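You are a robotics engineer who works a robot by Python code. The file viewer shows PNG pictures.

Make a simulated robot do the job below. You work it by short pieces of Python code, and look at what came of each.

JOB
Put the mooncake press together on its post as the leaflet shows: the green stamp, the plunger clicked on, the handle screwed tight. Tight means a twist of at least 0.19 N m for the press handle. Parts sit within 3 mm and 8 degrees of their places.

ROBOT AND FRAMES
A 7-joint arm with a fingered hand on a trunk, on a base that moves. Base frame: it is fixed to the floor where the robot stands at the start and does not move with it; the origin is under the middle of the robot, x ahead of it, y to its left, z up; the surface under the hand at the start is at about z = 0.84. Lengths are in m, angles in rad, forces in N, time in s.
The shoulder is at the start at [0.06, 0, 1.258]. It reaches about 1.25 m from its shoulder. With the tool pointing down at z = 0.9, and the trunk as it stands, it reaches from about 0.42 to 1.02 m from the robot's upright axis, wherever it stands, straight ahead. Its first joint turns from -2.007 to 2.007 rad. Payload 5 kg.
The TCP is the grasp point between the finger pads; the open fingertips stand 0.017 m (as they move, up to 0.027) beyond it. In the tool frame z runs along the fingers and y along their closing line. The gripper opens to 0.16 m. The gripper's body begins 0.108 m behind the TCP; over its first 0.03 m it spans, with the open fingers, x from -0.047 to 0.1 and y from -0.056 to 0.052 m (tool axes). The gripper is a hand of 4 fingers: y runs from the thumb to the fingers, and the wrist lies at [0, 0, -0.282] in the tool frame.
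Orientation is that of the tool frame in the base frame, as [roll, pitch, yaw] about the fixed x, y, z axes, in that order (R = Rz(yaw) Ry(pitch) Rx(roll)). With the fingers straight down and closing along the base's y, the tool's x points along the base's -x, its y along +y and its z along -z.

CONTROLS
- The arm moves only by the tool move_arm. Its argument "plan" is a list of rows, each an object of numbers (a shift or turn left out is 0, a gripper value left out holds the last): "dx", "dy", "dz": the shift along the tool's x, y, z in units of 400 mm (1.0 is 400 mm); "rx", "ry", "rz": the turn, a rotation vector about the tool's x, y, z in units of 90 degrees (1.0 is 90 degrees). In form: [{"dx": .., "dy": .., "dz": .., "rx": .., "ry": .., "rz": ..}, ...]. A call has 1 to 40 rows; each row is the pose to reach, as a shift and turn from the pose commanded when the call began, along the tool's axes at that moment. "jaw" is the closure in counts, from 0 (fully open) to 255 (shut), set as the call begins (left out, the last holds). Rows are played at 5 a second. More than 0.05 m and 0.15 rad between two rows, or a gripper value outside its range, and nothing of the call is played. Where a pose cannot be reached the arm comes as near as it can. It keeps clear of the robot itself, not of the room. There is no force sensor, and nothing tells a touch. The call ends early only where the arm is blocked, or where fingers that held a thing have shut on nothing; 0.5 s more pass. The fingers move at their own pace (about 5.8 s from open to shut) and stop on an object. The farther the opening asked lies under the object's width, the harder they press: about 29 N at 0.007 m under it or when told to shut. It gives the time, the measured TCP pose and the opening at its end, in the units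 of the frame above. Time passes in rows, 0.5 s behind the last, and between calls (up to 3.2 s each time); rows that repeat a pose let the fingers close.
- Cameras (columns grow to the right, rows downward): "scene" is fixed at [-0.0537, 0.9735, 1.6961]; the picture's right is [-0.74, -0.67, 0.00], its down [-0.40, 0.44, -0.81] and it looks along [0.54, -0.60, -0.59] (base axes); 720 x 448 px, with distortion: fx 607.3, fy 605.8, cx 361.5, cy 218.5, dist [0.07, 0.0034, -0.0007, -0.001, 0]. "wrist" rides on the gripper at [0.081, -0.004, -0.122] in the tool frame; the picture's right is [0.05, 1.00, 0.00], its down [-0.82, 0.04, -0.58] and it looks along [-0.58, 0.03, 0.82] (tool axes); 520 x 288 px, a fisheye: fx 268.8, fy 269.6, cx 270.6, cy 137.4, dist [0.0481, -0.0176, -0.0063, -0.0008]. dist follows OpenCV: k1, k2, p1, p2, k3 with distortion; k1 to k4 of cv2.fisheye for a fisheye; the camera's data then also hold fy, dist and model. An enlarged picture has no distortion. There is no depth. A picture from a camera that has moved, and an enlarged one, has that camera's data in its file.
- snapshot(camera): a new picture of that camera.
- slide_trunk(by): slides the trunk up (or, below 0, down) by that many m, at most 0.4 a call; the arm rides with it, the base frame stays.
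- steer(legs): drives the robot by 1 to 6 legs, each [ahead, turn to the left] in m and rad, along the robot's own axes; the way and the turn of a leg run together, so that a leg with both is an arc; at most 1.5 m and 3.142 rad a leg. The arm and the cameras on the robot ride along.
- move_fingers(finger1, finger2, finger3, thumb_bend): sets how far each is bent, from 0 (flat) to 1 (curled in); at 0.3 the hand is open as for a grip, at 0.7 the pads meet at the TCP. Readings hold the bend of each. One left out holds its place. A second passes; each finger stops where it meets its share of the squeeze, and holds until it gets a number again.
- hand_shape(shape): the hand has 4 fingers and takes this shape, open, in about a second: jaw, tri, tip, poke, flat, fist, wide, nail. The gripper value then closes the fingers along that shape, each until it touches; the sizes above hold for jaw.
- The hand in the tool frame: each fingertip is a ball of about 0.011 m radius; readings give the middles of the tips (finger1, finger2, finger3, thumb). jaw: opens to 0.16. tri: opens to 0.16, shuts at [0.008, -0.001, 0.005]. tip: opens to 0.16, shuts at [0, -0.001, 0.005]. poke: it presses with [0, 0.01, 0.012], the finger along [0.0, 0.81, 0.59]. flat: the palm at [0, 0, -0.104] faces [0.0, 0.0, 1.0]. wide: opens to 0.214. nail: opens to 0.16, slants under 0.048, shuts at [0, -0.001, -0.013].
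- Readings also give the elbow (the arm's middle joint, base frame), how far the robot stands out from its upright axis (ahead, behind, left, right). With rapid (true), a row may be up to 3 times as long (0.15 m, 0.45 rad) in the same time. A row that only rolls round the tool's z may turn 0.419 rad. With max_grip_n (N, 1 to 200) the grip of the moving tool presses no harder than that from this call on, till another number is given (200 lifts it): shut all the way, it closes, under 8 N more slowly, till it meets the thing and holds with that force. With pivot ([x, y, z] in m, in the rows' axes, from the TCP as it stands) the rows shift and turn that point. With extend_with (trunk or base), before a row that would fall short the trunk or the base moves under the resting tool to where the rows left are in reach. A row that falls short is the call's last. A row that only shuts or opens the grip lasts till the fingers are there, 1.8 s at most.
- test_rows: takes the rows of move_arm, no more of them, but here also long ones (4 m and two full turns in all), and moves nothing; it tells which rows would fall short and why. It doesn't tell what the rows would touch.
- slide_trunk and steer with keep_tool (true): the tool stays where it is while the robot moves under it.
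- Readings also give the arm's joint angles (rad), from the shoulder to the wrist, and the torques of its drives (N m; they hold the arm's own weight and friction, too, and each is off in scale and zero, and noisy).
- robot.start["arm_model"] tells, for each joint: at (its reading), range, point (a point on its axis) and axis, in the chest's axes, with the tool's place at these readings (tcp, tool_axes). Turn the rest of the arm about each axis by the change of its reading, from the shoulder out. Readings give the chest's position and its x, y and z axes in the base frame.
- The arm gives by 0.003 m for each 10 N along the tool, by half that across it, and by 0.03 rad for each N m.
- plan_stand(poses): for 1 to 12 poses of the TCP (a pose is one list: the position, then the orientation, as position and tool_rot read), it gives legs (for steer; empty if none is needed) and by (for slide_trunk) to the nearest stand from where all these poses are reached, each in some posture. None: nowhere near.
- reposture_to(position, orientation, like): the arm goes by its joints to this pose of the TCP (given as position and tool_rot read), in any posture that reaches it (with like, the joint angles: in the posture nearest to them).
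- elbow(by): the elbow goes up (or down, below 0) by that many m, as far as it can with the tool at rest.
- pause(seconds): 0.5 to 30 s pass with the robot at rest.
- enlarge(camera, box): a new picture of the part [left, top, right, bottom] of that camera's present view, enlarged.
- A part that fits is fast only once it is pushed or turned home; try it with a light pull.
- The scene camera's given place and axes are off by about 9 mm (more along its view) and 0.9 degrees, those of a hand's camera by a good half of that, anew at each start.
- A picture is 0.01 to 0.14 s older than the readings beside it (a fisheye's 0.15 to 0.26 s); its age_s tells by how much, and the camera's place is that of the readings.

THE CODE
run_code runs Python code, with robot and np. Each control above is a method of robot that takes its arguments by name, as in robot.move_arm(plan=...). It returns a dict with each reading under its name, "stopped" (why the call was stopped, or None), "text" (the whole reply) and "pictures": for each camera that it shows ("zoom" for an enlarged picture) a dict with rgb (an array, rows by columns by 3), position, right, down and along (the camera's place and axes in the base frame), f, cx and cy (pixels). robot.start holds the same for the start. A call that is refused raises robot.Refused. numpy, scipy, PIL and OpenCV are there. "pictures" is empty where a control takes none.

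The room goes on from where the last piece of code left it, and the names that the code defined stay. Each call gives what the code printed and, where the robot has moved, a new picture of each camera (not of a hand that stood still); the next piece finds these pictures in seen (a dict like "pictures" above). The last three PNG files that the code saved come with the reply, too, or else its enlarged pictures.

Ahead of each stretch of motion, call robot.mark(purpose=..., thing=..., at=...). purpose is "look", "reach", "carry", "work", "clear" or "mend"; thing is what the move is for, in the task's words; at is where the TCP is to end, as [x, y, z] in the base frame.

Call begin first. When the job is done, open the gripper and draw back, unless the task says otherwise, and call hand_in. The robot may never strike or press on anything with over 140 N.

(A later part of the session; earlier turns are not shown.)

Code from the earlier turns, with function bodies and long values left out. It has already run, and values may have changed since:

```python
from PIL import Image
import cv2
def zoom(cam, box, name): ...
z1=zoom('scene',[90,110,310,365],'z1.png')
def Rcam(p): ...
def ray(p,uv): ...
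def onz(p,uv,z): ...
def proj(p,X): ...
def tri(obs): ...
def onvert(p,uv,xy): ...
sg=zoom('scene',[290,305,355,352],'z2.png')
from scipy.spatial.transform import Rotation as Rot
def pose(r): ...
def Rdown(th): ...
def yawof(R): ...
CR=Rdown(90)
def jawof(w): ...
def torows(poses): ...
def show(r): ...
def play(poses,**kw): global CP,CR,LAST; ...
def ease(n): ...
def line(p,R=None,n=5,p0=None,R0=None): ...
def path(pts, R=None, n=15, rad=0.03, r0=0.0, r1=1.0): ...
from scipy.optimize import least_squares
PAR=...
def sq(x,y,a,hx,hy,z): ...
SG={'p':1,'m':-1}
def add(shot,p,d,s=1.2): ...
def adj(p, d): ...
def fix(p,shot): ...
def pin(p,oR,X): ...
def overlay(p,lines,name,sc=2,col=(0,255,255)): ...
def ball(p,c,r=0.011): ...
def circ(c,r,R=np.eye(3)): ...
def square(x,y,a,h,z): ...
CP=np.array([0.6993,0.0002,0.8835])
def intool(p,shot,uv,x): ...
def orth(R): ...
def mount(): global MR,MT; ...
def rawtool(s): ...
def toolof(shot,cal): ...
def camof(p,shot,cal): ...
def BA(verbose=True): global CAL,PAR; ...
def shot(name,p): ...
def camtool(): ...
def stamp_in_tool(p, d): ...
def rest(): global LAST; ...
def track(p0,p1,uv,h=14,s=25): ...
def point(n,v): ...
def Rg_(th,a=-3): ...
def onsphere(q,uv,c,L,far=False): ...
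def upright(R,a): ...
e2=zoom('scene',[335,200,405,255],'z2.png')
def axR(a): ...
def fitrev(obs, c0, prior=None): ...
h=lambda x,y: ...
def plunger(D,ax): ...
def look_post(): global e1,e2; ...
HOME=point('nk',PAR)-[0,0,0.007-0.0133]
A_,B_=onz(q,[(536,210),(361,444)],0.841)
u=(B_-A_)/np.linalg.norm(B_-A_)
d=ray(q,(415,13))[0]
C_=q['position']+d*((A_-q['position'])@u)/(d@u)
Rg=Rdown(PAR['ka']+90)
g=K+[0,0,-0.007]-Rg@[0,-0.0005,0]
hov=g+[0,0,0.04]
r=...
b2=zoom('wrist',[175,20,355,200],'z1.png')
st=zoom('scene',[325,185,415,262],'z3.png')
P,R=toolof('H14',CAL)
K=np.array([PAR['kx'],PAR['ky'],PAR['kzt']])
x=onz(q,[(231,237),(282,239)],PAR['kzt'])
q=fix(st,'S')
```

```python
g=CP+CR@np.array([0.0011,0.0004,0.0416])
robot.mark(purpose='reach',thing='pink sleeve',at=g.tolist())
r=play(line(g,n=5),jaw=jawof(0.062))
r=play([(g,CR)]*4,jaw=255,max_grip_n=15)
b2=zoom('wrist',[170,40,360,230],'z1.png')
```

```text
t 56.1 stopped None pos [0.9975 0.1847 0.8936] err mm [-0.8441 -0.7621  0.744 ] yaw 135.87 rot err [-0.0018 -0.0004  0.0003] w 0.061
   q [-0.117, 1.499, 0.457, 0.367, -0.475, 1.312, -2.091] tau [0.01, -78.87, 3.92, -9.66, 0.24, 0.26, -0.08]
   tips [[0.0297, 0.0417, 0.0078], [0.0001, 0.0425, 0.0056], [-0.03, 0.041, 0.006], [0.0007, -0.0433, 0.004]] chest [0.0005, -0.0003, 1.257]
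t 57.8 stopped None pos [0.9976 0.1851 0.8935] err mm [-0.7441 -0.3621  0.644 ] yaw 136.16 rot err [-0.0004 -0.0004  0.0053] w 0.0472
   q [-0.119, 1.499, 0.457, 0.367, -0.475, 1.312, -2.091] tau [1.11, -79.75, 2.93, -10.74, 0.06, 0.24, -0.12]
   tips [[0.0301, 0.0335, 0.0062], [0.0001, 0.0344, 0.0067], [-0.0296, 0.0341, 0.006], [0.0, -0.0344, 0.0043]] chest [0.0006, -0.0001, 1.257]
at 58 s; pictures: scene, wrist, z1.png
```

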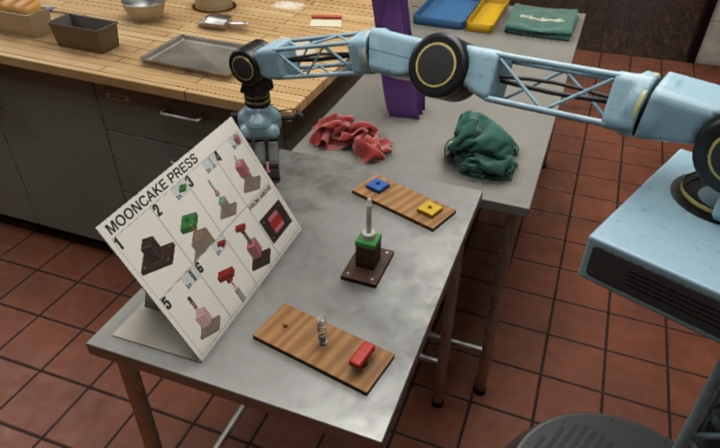

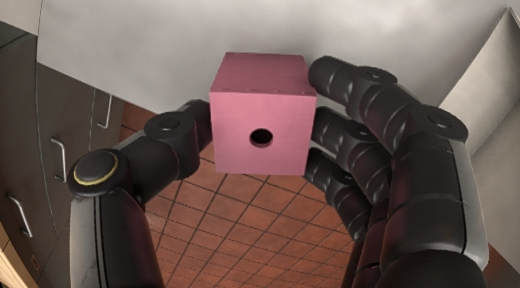

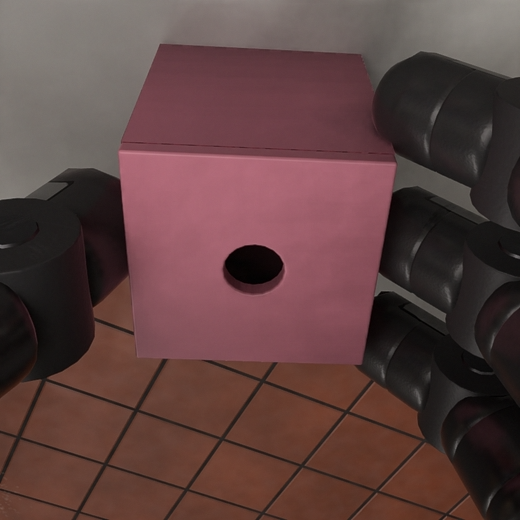

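```python
KH=PAR['kzt']-PAR['tz']
def sleeve_pts(d):
    h=PAR['kh'];return np.array([[0,0,0] if n=='khole' else [SG[n[3]]*h,SG[n[4]]*h,0 if n[1]=='t' else -KH] for n in d]),np.array(list(d.values()),float)
def sleeve_in_tool(p,d):
    X,uv=sleeve_pts(d);B=Rdown(90).T
    def res(x): return (pin(p,camtool(),x[:3]+X@(Rot.from_rotvec(x[3:]).as_matrix()@B).T)-uv).ravel()
    f=least_squares(res,np.zeros(6));print('fit',f.x,np.abs(f.fun).max());return f.x[:3],Rot.from_rotvec(f.x[3:]).as_matrix()@B
kt,kR=sleeve_in_tool(b2,dict(k0_mm=(160,44),k0_mp=(361,54),kt_mm=(119,150),kt_mp=(396,162),kt_pp=(363,365),kt_pm=(137,357),khole=(253.5,269)))
def Rz(a): return Rot.from_euler('z',a,degrees=True).as_matrix()
Rg=Rz(21.4)@kR.T
ROD=np.array([0.6009,0.2381,1.0202])
tgt=ROD+[0,0,0.02]-Rg@kt;print(tgt)
robot.mark(purpose='carry',thing='pink sleeve',at=[tgt[0],tgt[1],0.932])
r=play(path([CP+[0,0,0.04],[CP[0]-0.05,CP[1]-0.03,1.115],[tgt[0],tgt[1],1.115],tgt],Rg,n=26,rad=0.045,r0=0.25,r1=0.8)+[(tgt,Rg)])
b2=zoom('wrist',[165,0,365,200],'z1.png')
b3=zoom('scene',[320,175,420,262],'z2.png')
```

```text
fit [-0.0009  0.0002 -0.0093  0.0078  0.0043  0.0004] 1.0946737827579511
[0.6001 0.2377 1.0309]
t 63.3 stopped None pos [0.6004 0.2387 1.0321] err mm [0.3129 1.0104 1.1908] yaw 111.52 rot err [0.0008 0.0028 0.0017] w 0.0472
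   q [-0.052, 0.572, 0.443, 2.002, -0.38, 0.644, -1.204] tau [-0.37, -48.18, 5.14, -7.01, 0.03, 0.05, 0.01]
   tips [[0.0299, 0.033, 0.0056], [0.0001, 0.0344, 0.0067], [-0.0296, 0.0341, 0.006], [0.0, -0.0344, 0.0043]] chest [0.0006, -0.0001, 1.257]
at 63 s; pictures: scene, wrist, z1.png, z2.png
```

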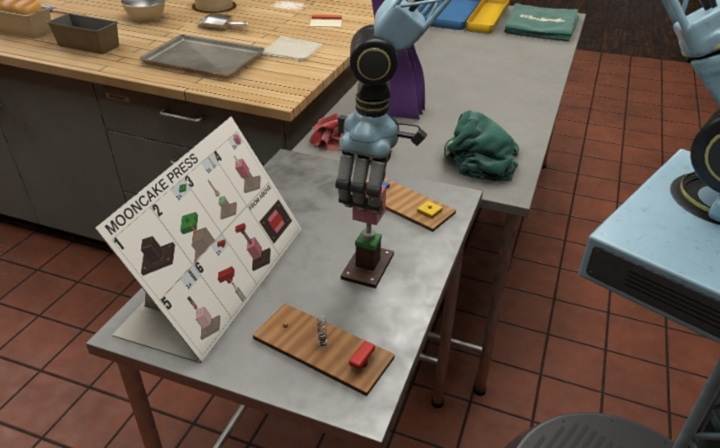

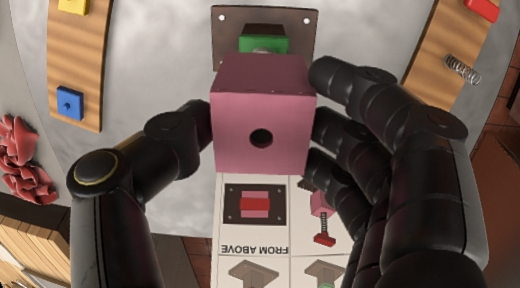

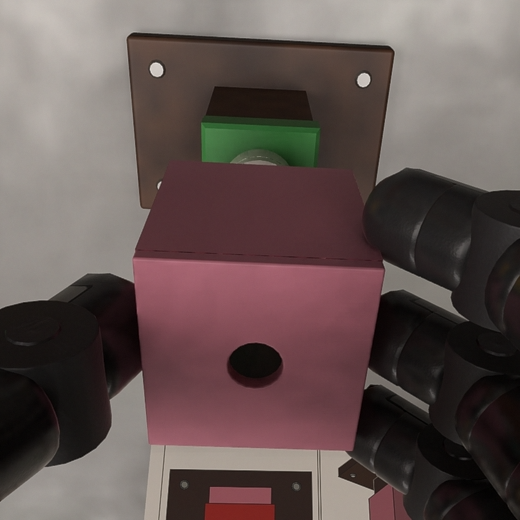

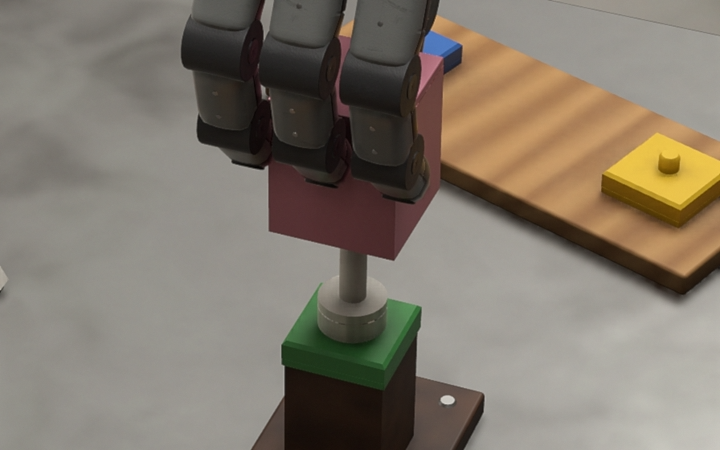

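```python
shot('H15',b2); add('H15',b2,dict(sc_mm=(156.5,69.5),sc_mp=(364,79.5),pb_mm=(215,87),pb_mp=(306.5,91),ne_mm=(201,122),ne_mp=(319.5,127.5)))
f1=zoom('wrist',[430,0,510,95],'z3.png')
BA(False)
def fitsleeve(views):
    def res(x):
        out=[]
        for q,d,s in views:
            X,uv=sleeve_pts(d);out+=list(((proj(q,x[:3]+X@(Rot.from_rotvec(x[3:]).as_matrix()@Rz(21.4)).T)-uv)/s).ravel())
        return np.array(out)
    f=least_squares(res,np.r_[ROD+[0,0,0.01],0,0,0],x_scale=[.001]*3+[.02]*3);print(np.round(f.fun,1));return f.x
x=fitsleeve([(fix(b2,'H15'),dict(k0_mm=(169,160),k0_mp=(353,169),kt_mm=(133,257),kt_mp=(384,268),kt_pp=(354,451),kt_pm=(149,444),khole=(255,365)),1),(fix(b3,'S'),dict(k0_mp=(394,260),k0_pp=(269,230),k0_mm=(440,183),kt_mm=(444,58)),1)])
P,R=toolof('H15',CAL)
print('hole-rod',x[:3]-ROD,'rot',x[3:],'tool-cmd',P-CP)
```

```text
[ 1.  -0.2 -1.6 -0.1 -0.7 -0.1  1.5 -0.2 -0.8 -0.9 -0.  -0.   0.5 -0.3 -0.2 -1.4 -0.  -0.6 -0.8  2.5 -1.2 -2.4]
hole-rod [-0.0001  0.0008  0.0213] rot [-0.0068  0.0076 -0.0031] tool-cmd [0.     0.0008 0.0011]
at 63 s; pictures: z3.png
```

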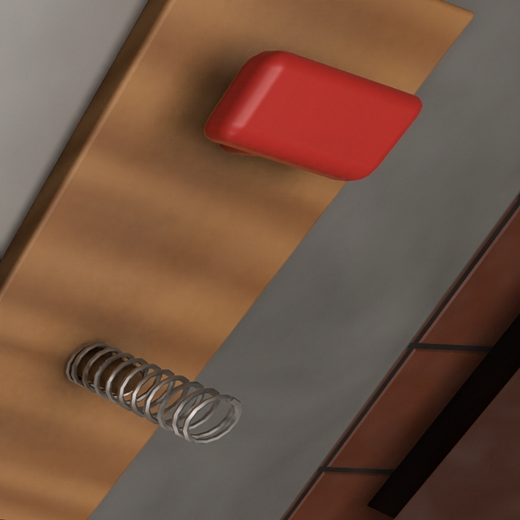

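```python
Q=Rot.from_rotvec(-x[3:]*0.8).as_matrix();Rg=Q@CR
s0=CP+(ROD-(P+Q@(x[:3]-P)))  # command with the sleeve's top at the rod's top
s0[1]+=0.0001
g=s0-[0,0,0.008]
r=play(path([s0+[0,0,0.012],g],Rg,n=6,rad=0.004,r1=0.4))
b2=zoom('wrist',[165,0,365,200],'z1.png')
b3=zoom('scene',[320,175,420,262],'z2.png')
b4=zoom('wrist',[230,105,295,170],'z3.png')
```

```text
t 64.8 stopped None pos [0.5995 0.2379 1.0022] err mm [-0.7684  0.8116  0.629 ] yaw 111.58 rot err [0.0026 0.0042 0.0003] w 0.0472
   q [-0.073, 0.616, 0.415, 2.012, -0.41, 0.583, -1.182] tau [0.74, -49.39, 4.13, -7.1, 0.0, 0.05, 0.03]
   tips [[0.0299, 0.033, 0.0056], [0.0001, 0.0344, 0.0067], [-0.0296, 0.0341, 0.006], [0.0, -0.0344, 0.0043]] chest [0.0006, -0.0, 1.257]
at 65 s; pictures: scene, wrist, z1.png, z2.png, z3.png
```

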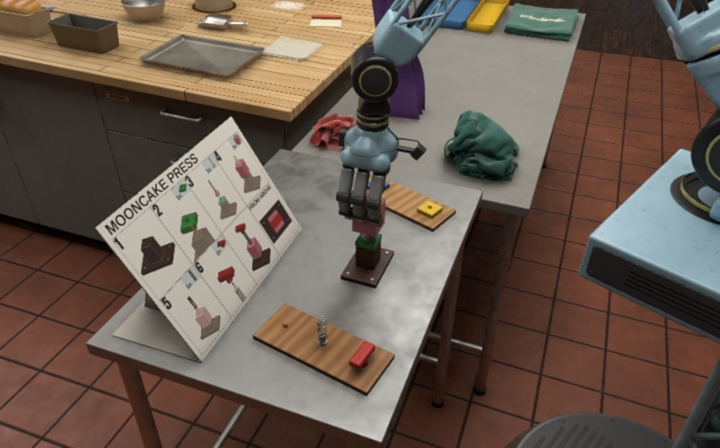

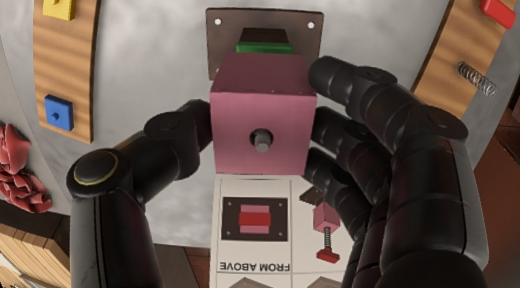

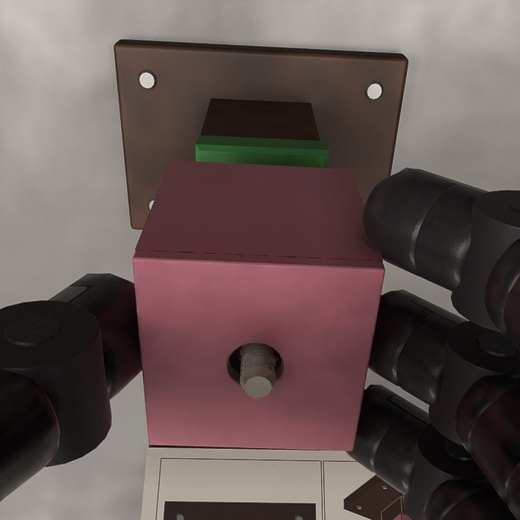

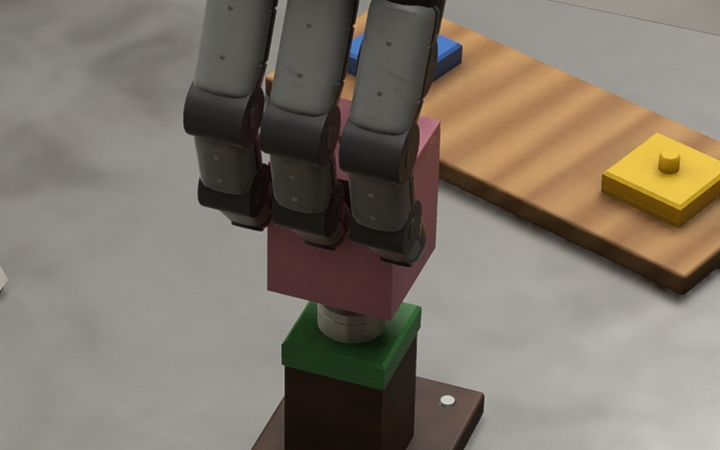

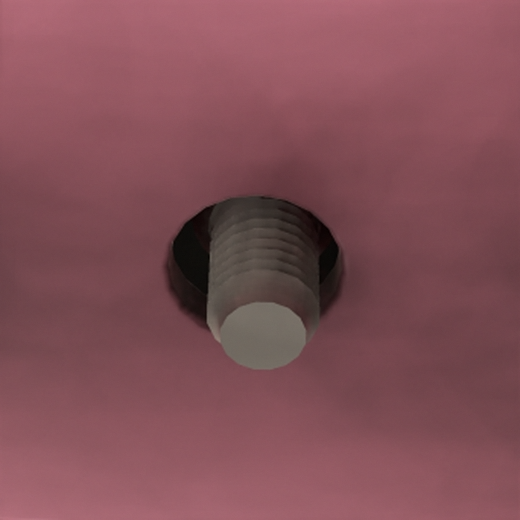

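```python
shot('H16',b2); add('H16',b2,dict(sc_mm=(147,80),sc_mp=(375,91.5),pb_mm=(211,98.5),pb_mp=(312,103),ne_mm=(195,144),ne_mp=(329.5,150)))
BA(False)
P,R=toolof('H16',CAL);q=fix(b4,'H16')
zt=(P+R@kt)[2]
hc=onz(q,[(256,196),(167,262),(346,266)],zt);hole=onz(fix(b2,'H16'),[(255,365)],zt)[0];rt=onz(q,[(263,335.5)],ROD[2])[0]
print(zt,hole,rt,rt-hole)
dxy=np.clip((rt-hole)[:2],-0.001,0.001)
s0[:2]+=dxy
g=s0-[0,0,0.031]
r=play(path([s0-[0,0,0.009],g],n=7,rad=0.002))
b2=zoom('wrist',[165,0,365,200],'z1.png')
b3=zoom('scene',[320,185,420,272],'z2.png')
```

```text
1.0113458761949288 [0.6014 0.2378 1.0113] [0.6006 0.2382 1.0202] [-0.0008  0.0004  0.0089]
t 66.5 stopped None pos [0.5999 0.237  0.9786] err mm [ 0.4247 -0.5191  0.029 ] yaw 111.58 rot err [0.0026 0.0042 0.0003] w 0.0472
   q [-0.093, 0.651, 0.391, 2.016, -0.435, 0.545, -1.162] tau [0.96, -49.04, 4.38, -6.9, -0.03, 0.07, -0.08]
   tips [[0.0299, 0.033, 0.0056], [0.0001, 0.0344, 0.0067], [-0.0296, 0.0341, 0.006], [0.0, -0.0344, 0.0043]] chest [0.0004, -0.0001, 1.257]
at 67 s; pictures: scene, wrist, z1.png, z2.png
```

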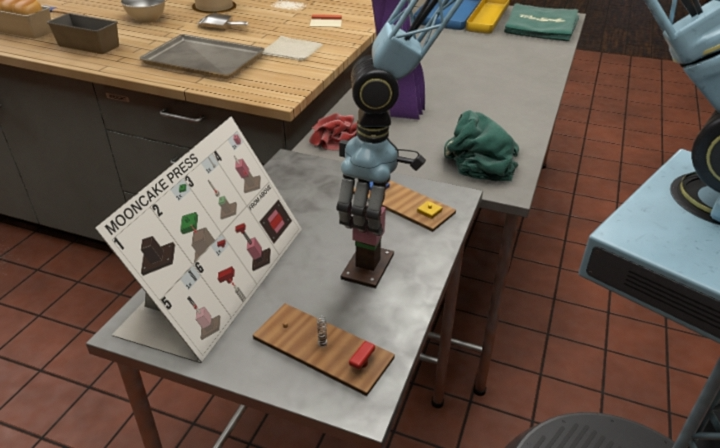

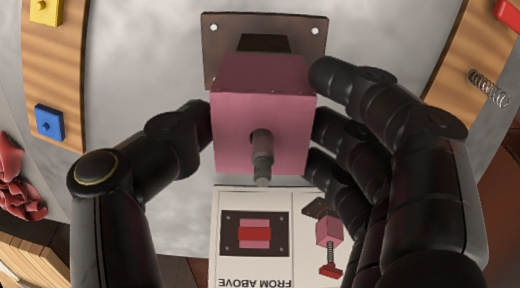

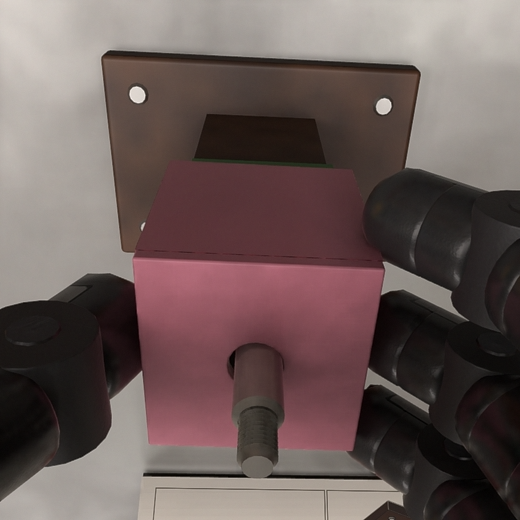

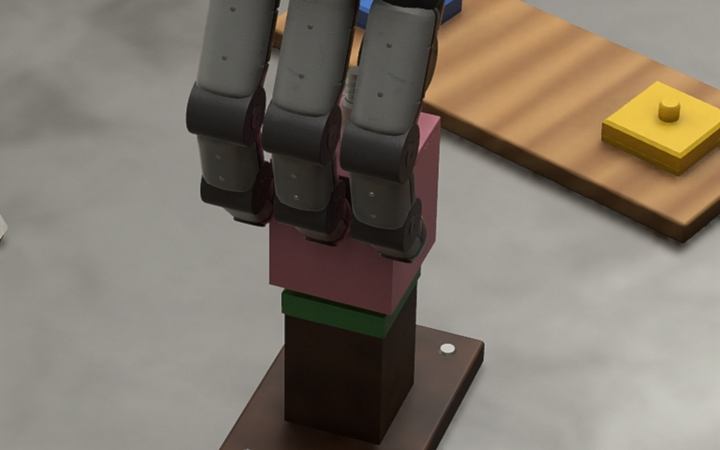

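```python
s0+=CR@[0,0.0006,0]
r=play(path([s0-[0,0,0.033],s0-[0,0,0.044]],n=4,rad=0.002))
if r['position'][2]-CP[2]<0.0025 and not r['stopped']:
    r=play(line(s0-[0,0,0.0805],n=8))
b2=zoom('wrist',[150,0,380,288],'z1.png')
b3=zoom('scene',[320,195,420,282],'z2.png')
```

```text
t 67.8 stopped None pos [0.5994 0.2383 0.9657] err mm [0.1452 0.2229 0.1226] yaw 111.58 rot err [0.0026 0.0042 0.0003] w 0.0472
   q [-0.106, 0.67, 0.375, 2.016, -0.447, 0.522, -1.15] tau [1.13, -50.52, 4.58, -5.73, 0.05, 0.05, -0.07]
   tips [[0.0299, 0.033, 0.0056], [0.0001, 0.0344, 0.0067], [-0.0296, 0.0341, 0.006], [0.0, -0.0344, 0.0043]] chest [0.0006, -0.0001, 1.257]
t 69.7 stopped None pos [0.5983 0.2384 0.931 ] err mm [-0.9548  0.3229  1.9226] yaw 111.58 rot err [0.0026 0.0042 0.0003] w 0.0472
   q [-0.138, 0.728, 0.337, 2.011, -0.478, 0.466, -1.122] tau [-0.54, -49.76, 4.37, -4.76, 0.08, 0.08, 0.0]
   tips [[0.0299, 0.033, 0.0056], [-0.0004, 0.0338, 0.0053], [-0.0297, 0.0335, 0.0057], [-0.0001, -0.0362, 0.004]] chest [0.0003, -0.0002, 1.2571]
at 70 s; pictures: scene, wrist, z1.png, z2.png
```

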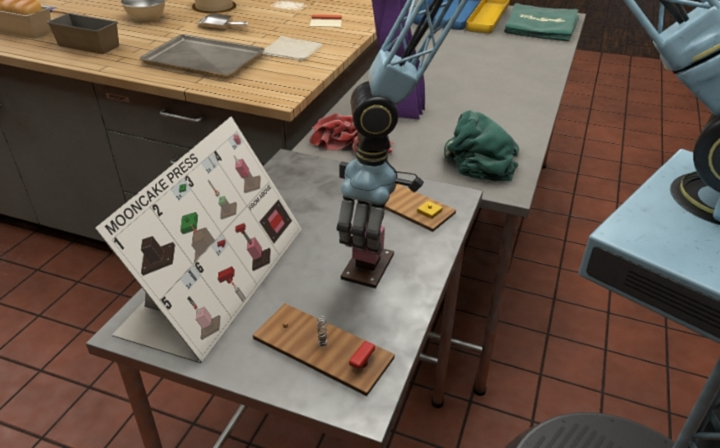

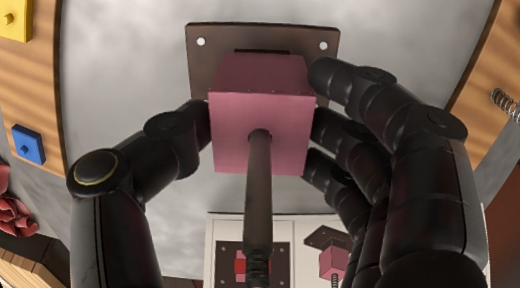

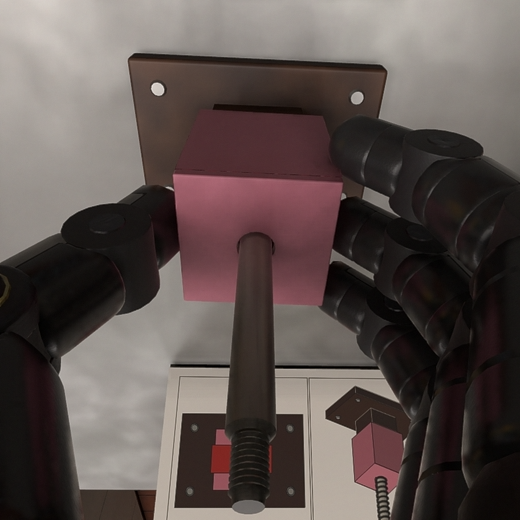

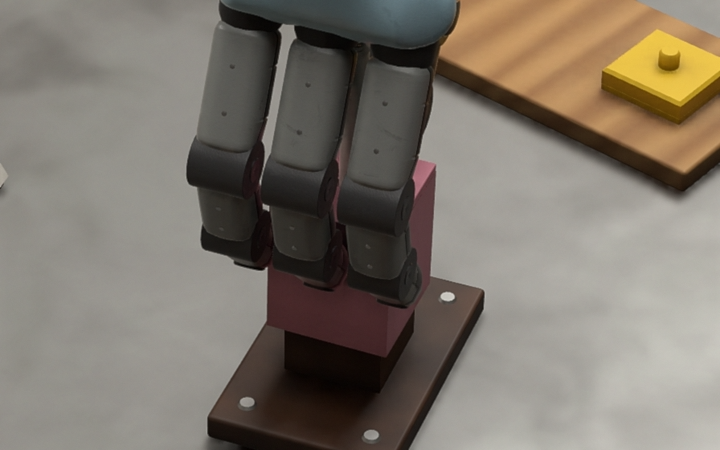

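```python
SPT,e=tri([(fix(f1,'H15'),(213,419)),(fix(sg,'S'),(350,137))]);print('spring top',SPT,e,'bottom',onz(fix(sg,'S'),[(359,373)],0.8525))
robot.mark(purpose='clear',thing='pink sleeve',at=CP.tolist())
r=robot.hand_shape(shape='tip');show(r)
PT=np.array([0,-0.0007,0.005])
Rg=Rg_(97); g=SPT-[0,0,0.016]-Rg@PT-[0.0004,0.001,0]
robot.mark(purpose='reach',thing='spring',at=g.tolist())
r=play(path([[CP[0],CP[1],1.065],[g[0],g[1],1.03],g],Rg,n=23,rad=0.05,r0=0.15,r1=0.75)+[(g,Rg)],jaw=jawof(0.034))
b2=zoom('wrist',[175,20,355,200],'z1.png')
b3=zoom('scene',[275,285,380,355],'z2.png')
st=zoom('scene',[315,190,425,285],'z3.png')
```

```text
spring top [0.5078 0.4657 0.916 ] [np.float64(0.0), np.float64(0.0)] bottom [[0.5074 0.4663 0.8525]]
t 70.6 stopped None pos [0.6    0.2383 0.9293] err mm [0.7452 0.2229 0.2226] yaw 111.58 rot err [0.0026 0.0042 0.0003] w 0.1586
   q [-0.138, 0.73, 0.335, 2.011, -0.478, 0.464, -1.122] tau [1.0, -51.66, 4.59, -4.88, 0.1, 0.08, -0.03]
   tips [[0.0305, 0.1204, -0.0119], [0.0001, 0.0867, 0.0087], [-0.0303, 0.1163, -0.008], [0.0002, -0.0891, 0.0059]] chest [0.0006, -0.0001, 1.257]
t 75.6 stopped None pos [0.5068 0.4664 0.9046] err mm [-0.5036  1.3067 -0.4022] yaw 97.13 rot err [-0.001   0.0019  0.0024] w 0.0347
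   q [-0.552, 0.822, 0.305, 1.871, -0.403, 0.475, -0.579] tau [0.19, -57.44, 3.96, -5.59, 0.06, -0.1, 0.03]
   tips [[0.0302, 0.1249, -0.0153], [-0.0006, 0.0271, 0.0061], [-0.0297, 0.1248, -0.0155], [-0.0001, -0.029, 0.0033]] chest [0.0006, 0.0003, 1.257]
at 76 s; pictures: scene, wrist, z1.png, z2.png, z3.png
```

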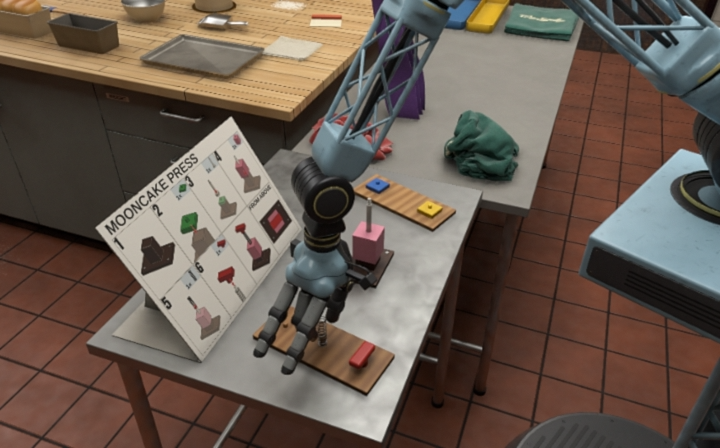

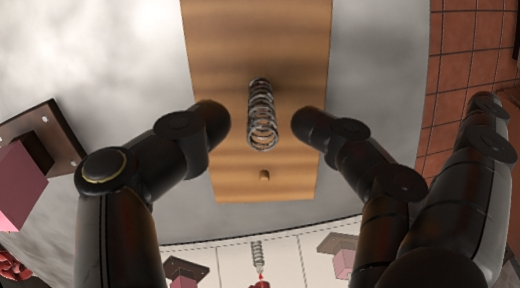

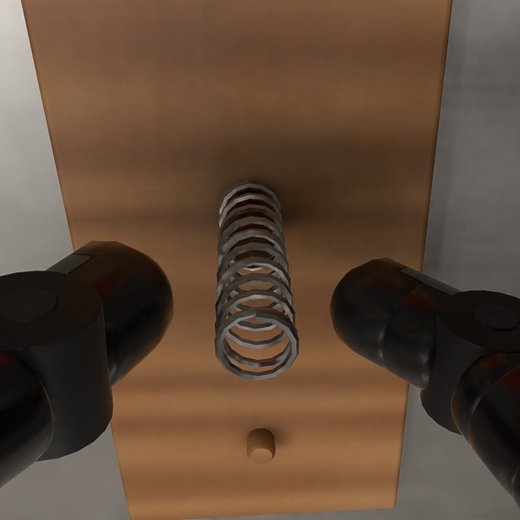

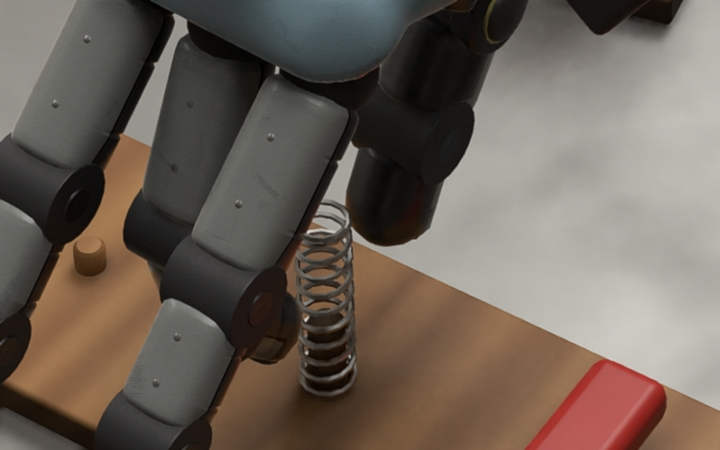

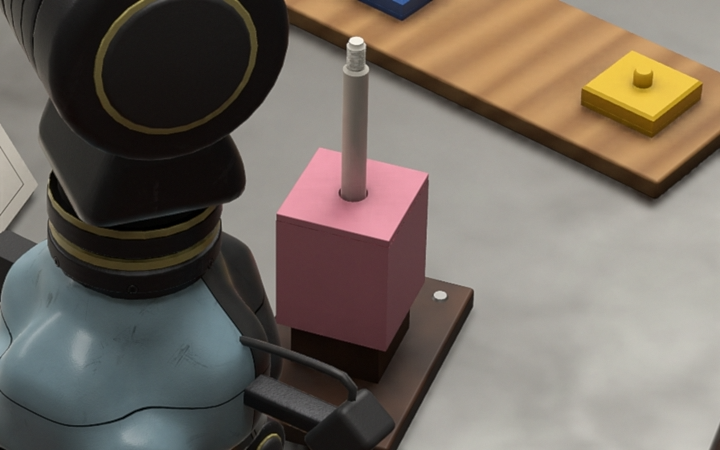

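```python
shot('H17',b2)
PAR.update({'spt.x':SPT[0],'spt.y':SPT[1],'spt.z':SPT[2],'pin.x':0.59,'pin.y':0.483,'pin.z':0.86})
add('H17',b2,dict(spt=(257,344),pin=(261.5,455)));add('S',sg,dict(spt=(350,137)),2);add('H15',f1,dict(spt=(213,419)),2);add('S',b3,dict(pin=(89.5,244.5)),1.5)
BA(False)
P,R=toolof('H17',CAL);c=point('spt',PAR)-[0,0,0.016];d=R.T@(c-P)-PT;print('spring - pinch in tool',d,'tool-cmd',P-CP)
q=fix(st,'S');print('rod top',onz(q,[(356.5,41.5)],ROD[2]),'sleeve top',[onvert(q,uv,sq(PAR['px'],PAR['py'],21.5,i*.026,j*.026,0)[:2]) for uv,i,j in (((429,174),-1,-1),((389,241),-1,1),((275,214),1,1),((320,148),1,-1))])
g=CP+CR@[np.clip(d[0],-.002,.002),0.0004,0]
r=play([(g,CR)]*6,jaw=255,max_grip_n=9)
b2=zoom('wrist',[175,20,355,200],'z1.png')
b3=zoom('scene',[275,285,380,355],'z2.png')
```

```text
spring - pinch in tool [ 0.0006  0.0006 -0.0002] tool-cmd [ 0.0006  0.0006 -0.0005]
rod top [[0.6002 0.2387 1.0202]] sleeve top [array([0.5864, 0.2041, 0.9384]), array([0.5672, 0.2524, 0.9388]), array([0.6161, 0.2719, 0.9384]), array([0.6346, 0.223 , 0.9383])]
t 78.2 stopped None pos [0.5067 0.4662 0.9049] err mm [ 0.0051  0.779  -0.1231] yaw 97.14 rot err [-0.0008 -0.0001  0.0024] w 0.0159
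   q [-0.552, 0.822, 0.305, 1.871, -0.403, 0.475, -0.578] tau [0.7, -56.59, 4.22, -6.37, 0.11, 0.03, -0.14]
   tips [[0.0298, 0.0966, 0.0048], [-0.0003, 0.0159, 0.0051], [-0.0294, 0.103, 0.0025], [-0.0002, -0.0192, 0.0034]] chest [0.0005, 0.0001, 1.257]
at 78 s; pictures: scene, wrist, z1.png, z2.png
```

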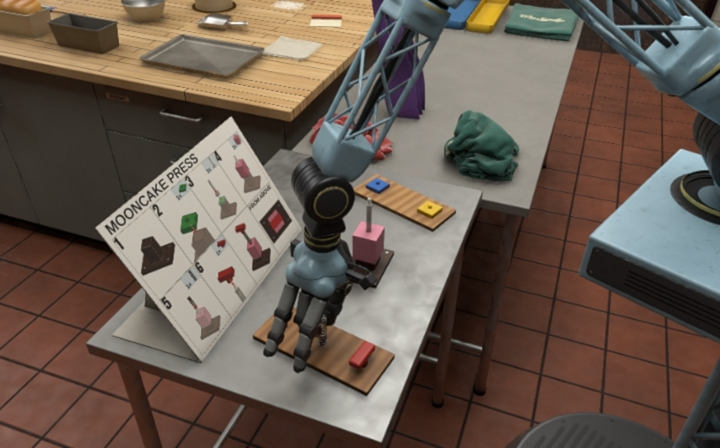

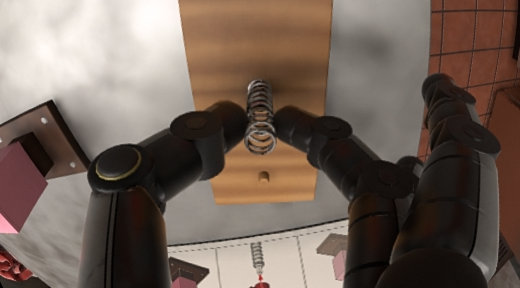

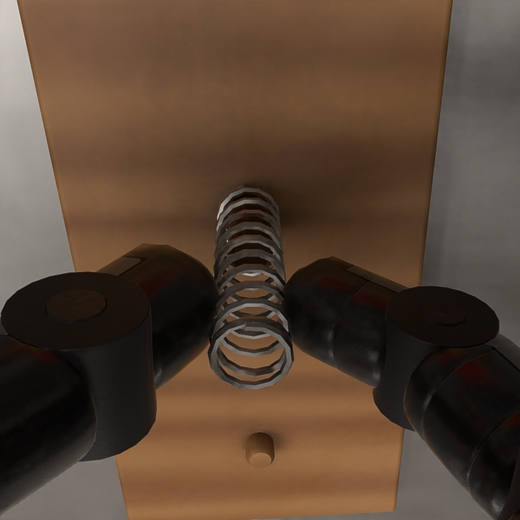

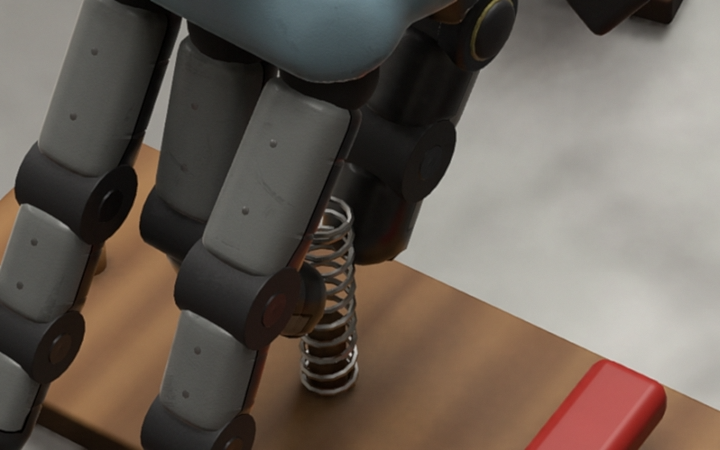

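```python
ROD=np.array([0.6005,0.2384,1.0202])
Bt=R.T@(np.array([0.5074,0.4660,0.8522])-P);print(Bt)
Rg=Rg_(93);tgt=ROD+[0,0,0.010]-Rg@Bt
robot.mark(purpose='carry',thing='spring',at=[tgt[0],tgt[1],0.992])
pl=path([CP+[0,0,0.10],[tgt[0]-0.005,tgt[1]+0.012,1.12],tgt],Rg,n=21,rad=0.055,r0=0.2,r1=0.8)
r=play(pl+[(tgt,Rg)])
b2=zoom('wrist',[185,0,345,170],'z1.png')
b3=zoom('scene',[335,160,405,215],'z2.png')
b4=zoom('wrist',[230,55,290,115],'z3.png')
```

```text
[ 0.0004 -0.0023  0.0522]
t 82.9 stopped None pos [0.6011 0.2375 1.083 ] err mm [ 0.168  -0.5311  0.5051] yaw 93.37 rot err [ 0.0024 -0.0029  0.0062] w 0.0159
   q [-0.03, 0.485, 0.443, 1.995, -0.236, 0.695, -1.025] tau [0.39, -44.91, 3.74, -8.56, 0.17, 0.15, -0.04]
   tips [[0.0311, 0.0958, 0.0043], [-0.0003, 0.0159, 0.0051], [-0.0294, 0.103, 0.0025], [-0.0002, -0.0192, 0.0034]] chest [0.0005, -0.0001, 1.257]
at 83 s; pictures: scene, wrist, z1.png, z2.png, z3.png
```

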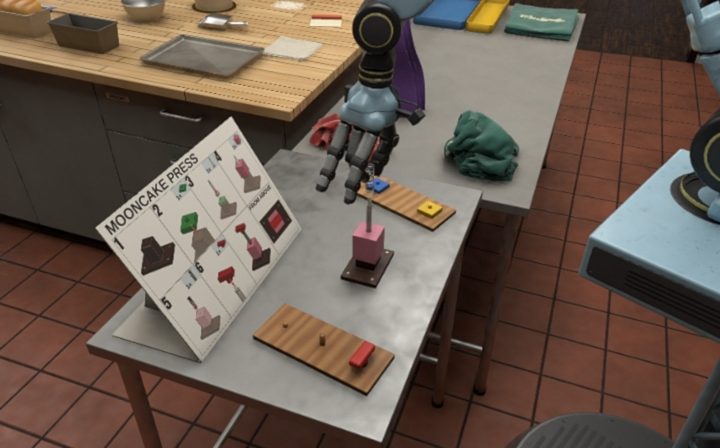

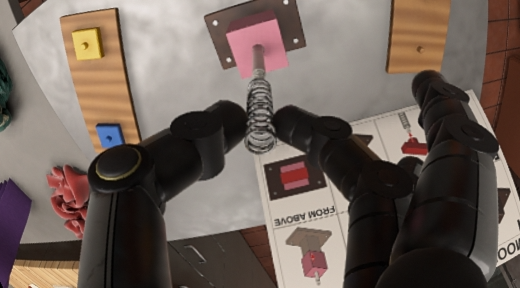

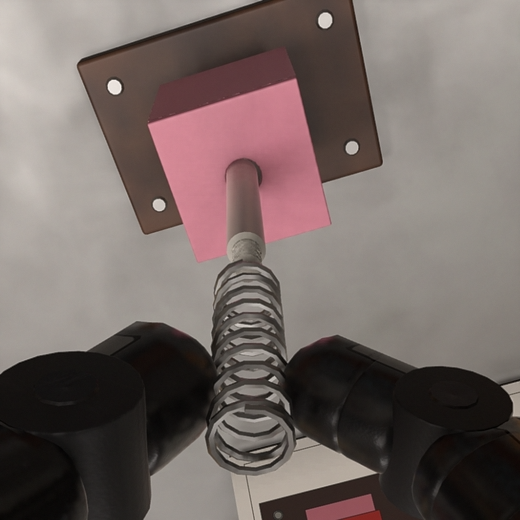

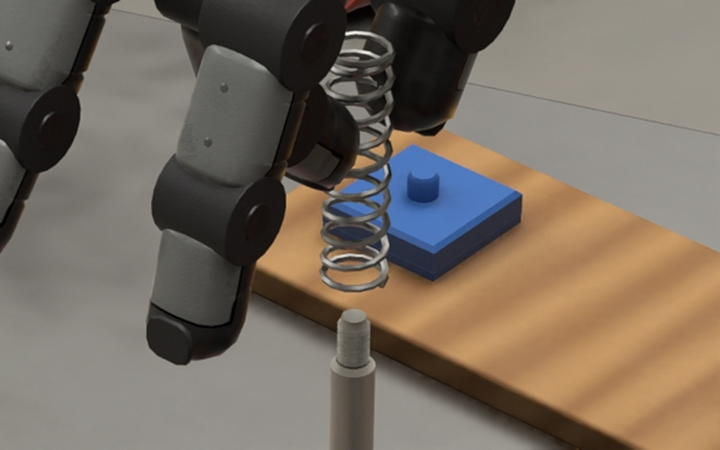

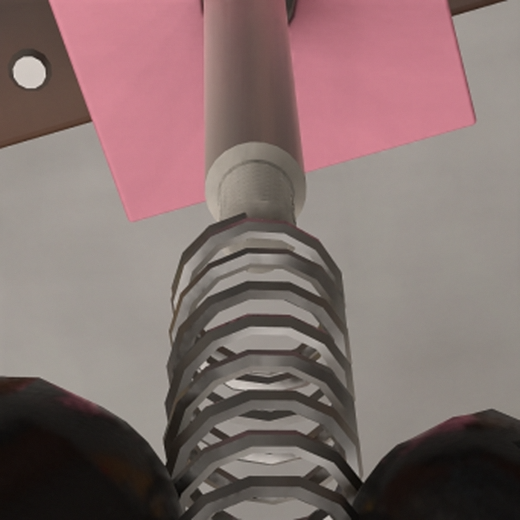

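```python
shot('H18',b2); add('H18',b2,dict(sc_mm=(114.5,87),sc_mp=(325,20.5),sc_pp=(352,148),sc_pm=(159,205)))
BA(False);P,R=toolof('H18',CAL)
qw=fix(b2,'H18');q4=fix(b4,'H18');qs=fix(b3,'S')
rc,ra=fitrev([('p',qs,(354.5,316),0),('e',qs,(331,440),.0055),('e',qs,(374,440),.0055),('e',q4,(205,180),.0055),('e',q4,(306,180),.0055),('e',q4,(204,30),.0055),('e',q4,(290,30),.0055),('c',q4,(256,142),-.015,.0055)],ROD)
sc_,sa_=fitrev([('p',qs,(355,272),0),('e',q4,(171,300),.0082),('e',q4,(346,300),.0082),('p',qw,(250,437),.0625),('p',qs,(360.5,49),.0625)],ROD+[0,0,0.01])
print('rod',rc,ra,'spring',sc_,sa_)
Q=axR(sa_).T;Rg=Q@CR
s0=CP+(rc-(P+Q@(sc_-P)));print(s0-CP)
assert np.linalg.norm((s0-CP)[:2])<0.003
r=play(path([s0+[0,0,0.004],s0-[0,0,0.024]],Rg,n=8,rad=0.002,r1=0.2))
b2=zoom('wrist',[185,0,345,170],'z1.png')
b3=zoom('scene',[335,170,405,225],'z2.png')
```

```text
res [-0.27 -0.21 -0.24 -0.08 -0.06  0.1   0.06  0.08 -0.47]
res [0.03 0.06 0.24 0.25 0.08 0.22 0.18 0.1 ]
rod [0.601  0.2381 1.0203] [ 0.0132 -0.001   0.9999] spring [0.6009 0.2379 1.0327] [ 0.0053 -0.0144  0.9999]
[-0.0002  0.001  -0.0125]
t 84.8 stopped None pos [0.6007 0.2401 1.0467] err mm [-0.0106  1.0821  0.6944] yaw 93.14 rot err [ 0.004  -0.0023  0.0022] w 0.0148
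   q [-0.072, 0.538, 0.403, 2.009, -0.283, 0.63, -0.976] tau [0.43, -47.1, 3.56, -7.71, 0.07, 0.04, -0.05]
   tips [[0.0311, 0.0958, 0.0043], [0.0005, 0.0165, 0.0056], [-0.0294, 0.103, 0.0025], [0.0002, -0.0184, 0.0033]] chest [0.0004, -0.0001, 1.257]
at 85 s; pictures: scene, wrist, z1.png, z2.png
```

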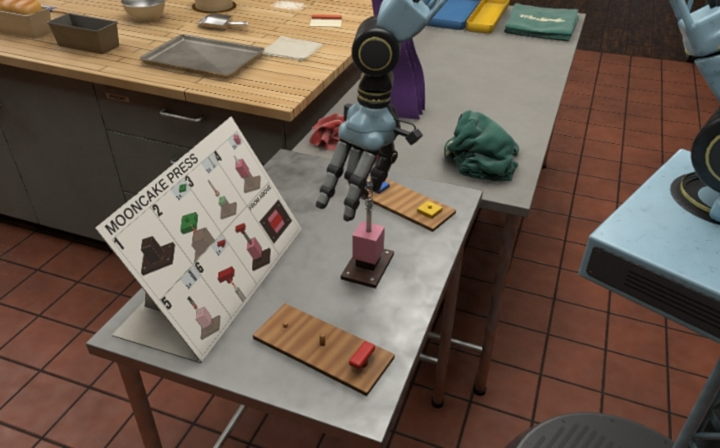

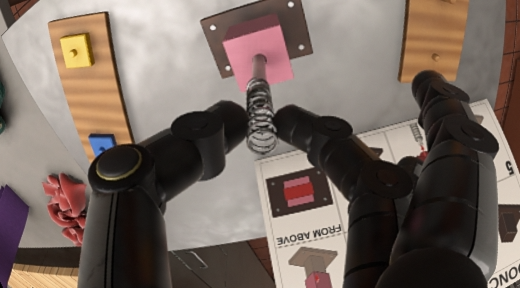

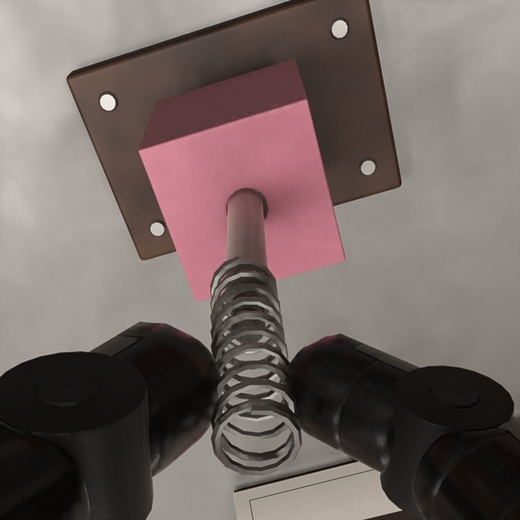

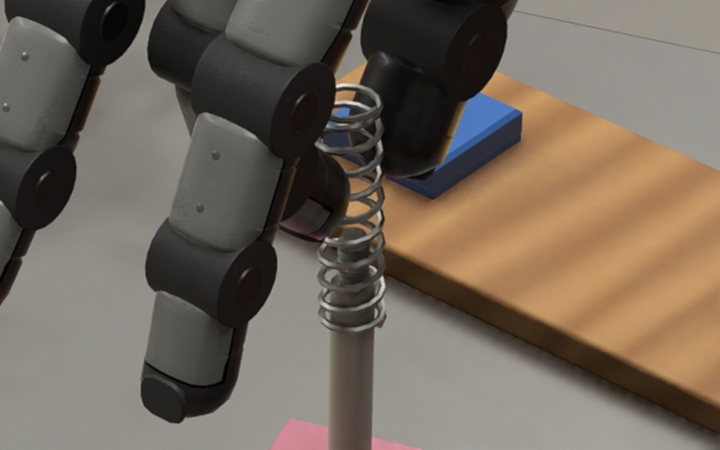

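```python
s0+=[-0.0003,-0.0016,0]
r=play(path([s0-[0,0,0.032],s0-[0,0,0.0808]],n=8,rad=0.004))
b2=zoom('wrist',[175,20,355,200],'z1.png')
b3=zoom('scene',[330,185,410,250],'z2.png')
sh=zoom('scene',[335,335,395,375],'z3.png')
```

```text
t 86.7 stopped None pos [0.599  0.2372 0.991 ] err mm [-1.4106 -0.2179  1.7944] yaw 93.15 rot err [ 0.0071 -0.0041  0.0022] w 0.0149
   q [-0.108, 0.621, 0.356, 2.021, -0.332, 0.532, -0.939] tau [-0.19, -44.08, 2.94, -6.07, 0.06, -0.11, -0.16]
   tips [[0.0311, 0.0958, 0.0043], [0.0005, 0.0165, 0.0056], [-0.0294, 0.103, 0.0025], [0.0002, -0.0184, 0.0033]] chest [0.0003, -0.0003, 1.2572]
at 87 s; pictures: scene, wrist, z1.png, z2.png, z3.png
```

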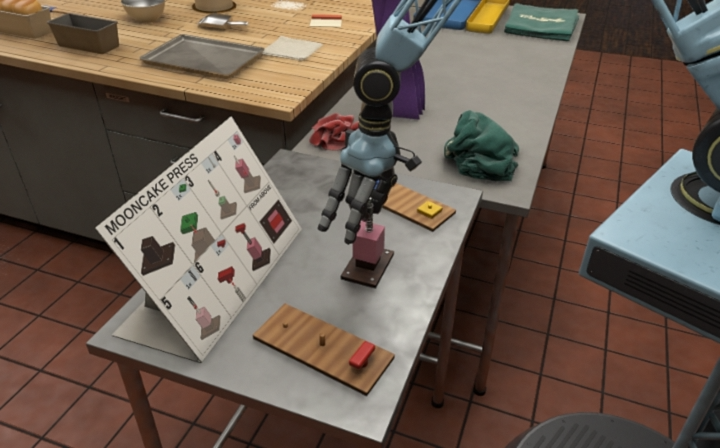

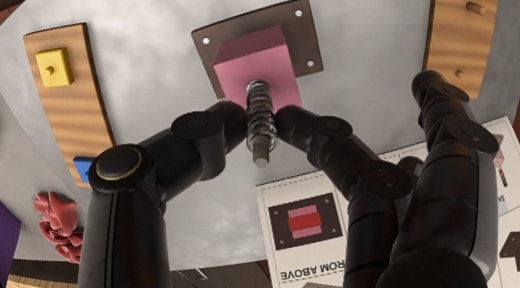

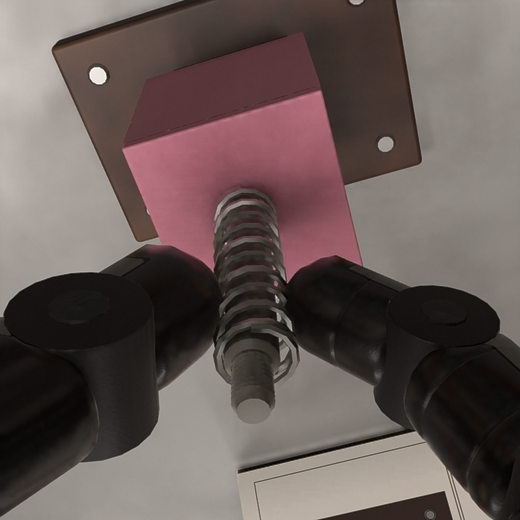

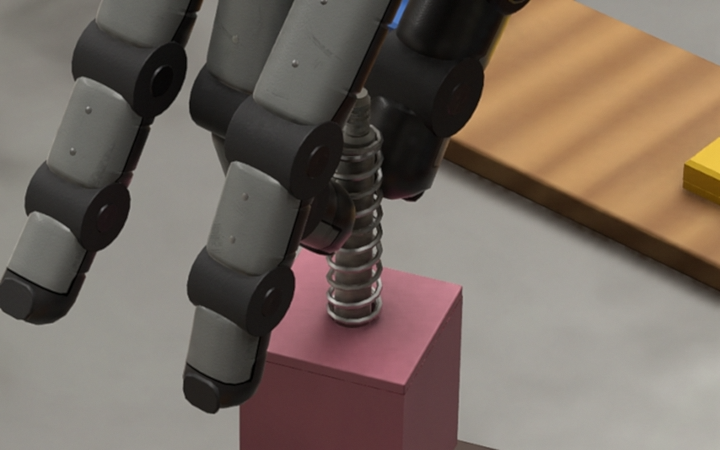

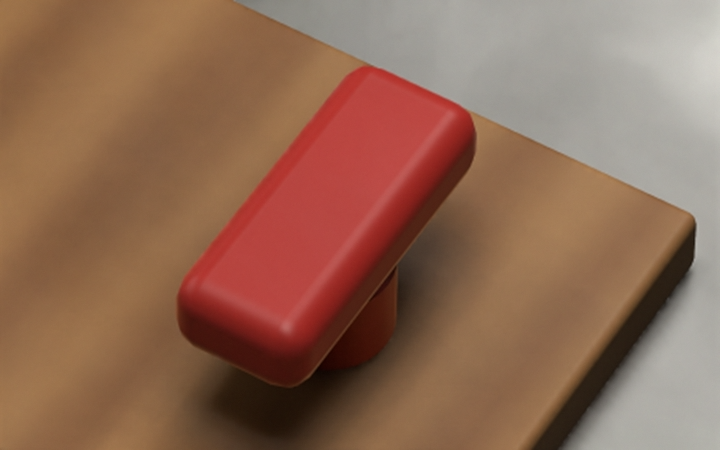

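```python
def redmask(p,thr=0.5):
    im=cv2.GaussianBlur(p['rgb'].astype(np.float32),(0,0),0.8)+1
    return ((im[...,1]/im[...,0]<thr)&(im[...,2]/im[...,0]<thr)&(im[...,2]>0.62*im[...,1])).astype(np.uint8)
def contour(p,thr=0.5,n=70,keep=None):
    m=cv2.morphologyEx(redmask(p,thr),cv2.MORPH_OPEN,np.ones((3,3)))
    c=max(cv2.findContours(m,cv2.RETR_EXTERNAL,cv2.CHAIN_APPROX_NONE)[0],key=cv2.contourArea)[:,0].astype(float)
    c=c[(c[:,0]>1)&(c[:,1]>1)&(c[:,0]<m.shape[1]-2)&(c[:,1]<m.shape[0]-2)]
    if keep: c=c[[keep(*u) for u in c]]
    return c[np.linspace(0,len(c)-1,n).astype(int)]
def sdf(X,dm):
    L,W,Hh,rr,hb,rb=dm   # origin: middle of the boss's mouth; bar along y
    q=np.abs(X-[0,0,hb+Hh/2])-(np.array([W,L,Hh])/2-rr)
    a=np.linalg.norm(np.maximum(q,0),axis=-1)+np.minimum(q.max(-1),0)-rr
    d=np.stack([np.linalg.norm(X[...,:2],axis=-1)-rb,np.abs(X[...,2]-(hb+.004)/2)-(hb+.004)/2],-1)
    b=np.linalg.norm(np.maximum(d,0),axis=-1)+np.minimum(d.max(-1),0)
    return np.minimum(a,b)
def silres(views,c,Q,dm):
    out=[]
    for o,d in views:
        ol=Q.T@(o-c);dl=d@Q;t0=dl@([0,0,0.018]-ol)
        t=t0[:,None]+np.linspace(-0.035,0.035,350)
        out.append(sdf(ol+dl[:,None]*t[...,None],dm).min(1)*1000)
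    return np.concatenate(out)
def dots(p,c,name,res=None):
    im=p['rgb'].copy()
    for i,u in enumerate(c): cv2.circle(im,(int(u[0]),int(u[1])),2,(0,255,255) if res is None or abs(res[i])<0.4 else (255,255,0),-1)
    Image.fromarray(im).save(name)
c1_=contour(sh,0.52);c2_=contour(f1,0.45)
V=[(fix(sh,'S')['position'],ray(fix(sh,'S'),c1_)),(fix(f1,'H15')['position'],ray(fix(f1,'H15'),c2_))]
f=least_squares(lambda x:np.r_[silres(V,np.r_[x[:2],0.852],Rz(x[2]),x[3:]),(x[3:]-[.058,.024,.014,.0035,.014,.01])/.003*.3],[0.4245,0.449,11.7,.058,.024,.014,.0035,.014,.01],loss='soft_l1',f_scale=0.2,x_scale=[.001,.001,1]+[.001]*6,diff_step=None)
print(f.x,np.median(np.abs(f.fun)));HX=f.x
dots(sh,c1_,'z1.png',f.fun[:70]);dots(f1,c2_,'z2.png',f.fun[70:140])
```

```text
[ 0.4244  0.4485 11.4124  0.0579  0.0232  0.0121  0.005   0.016   0.0034] 0.10808488502554162
at 87 s; pictures: z1.png, z2.png
```

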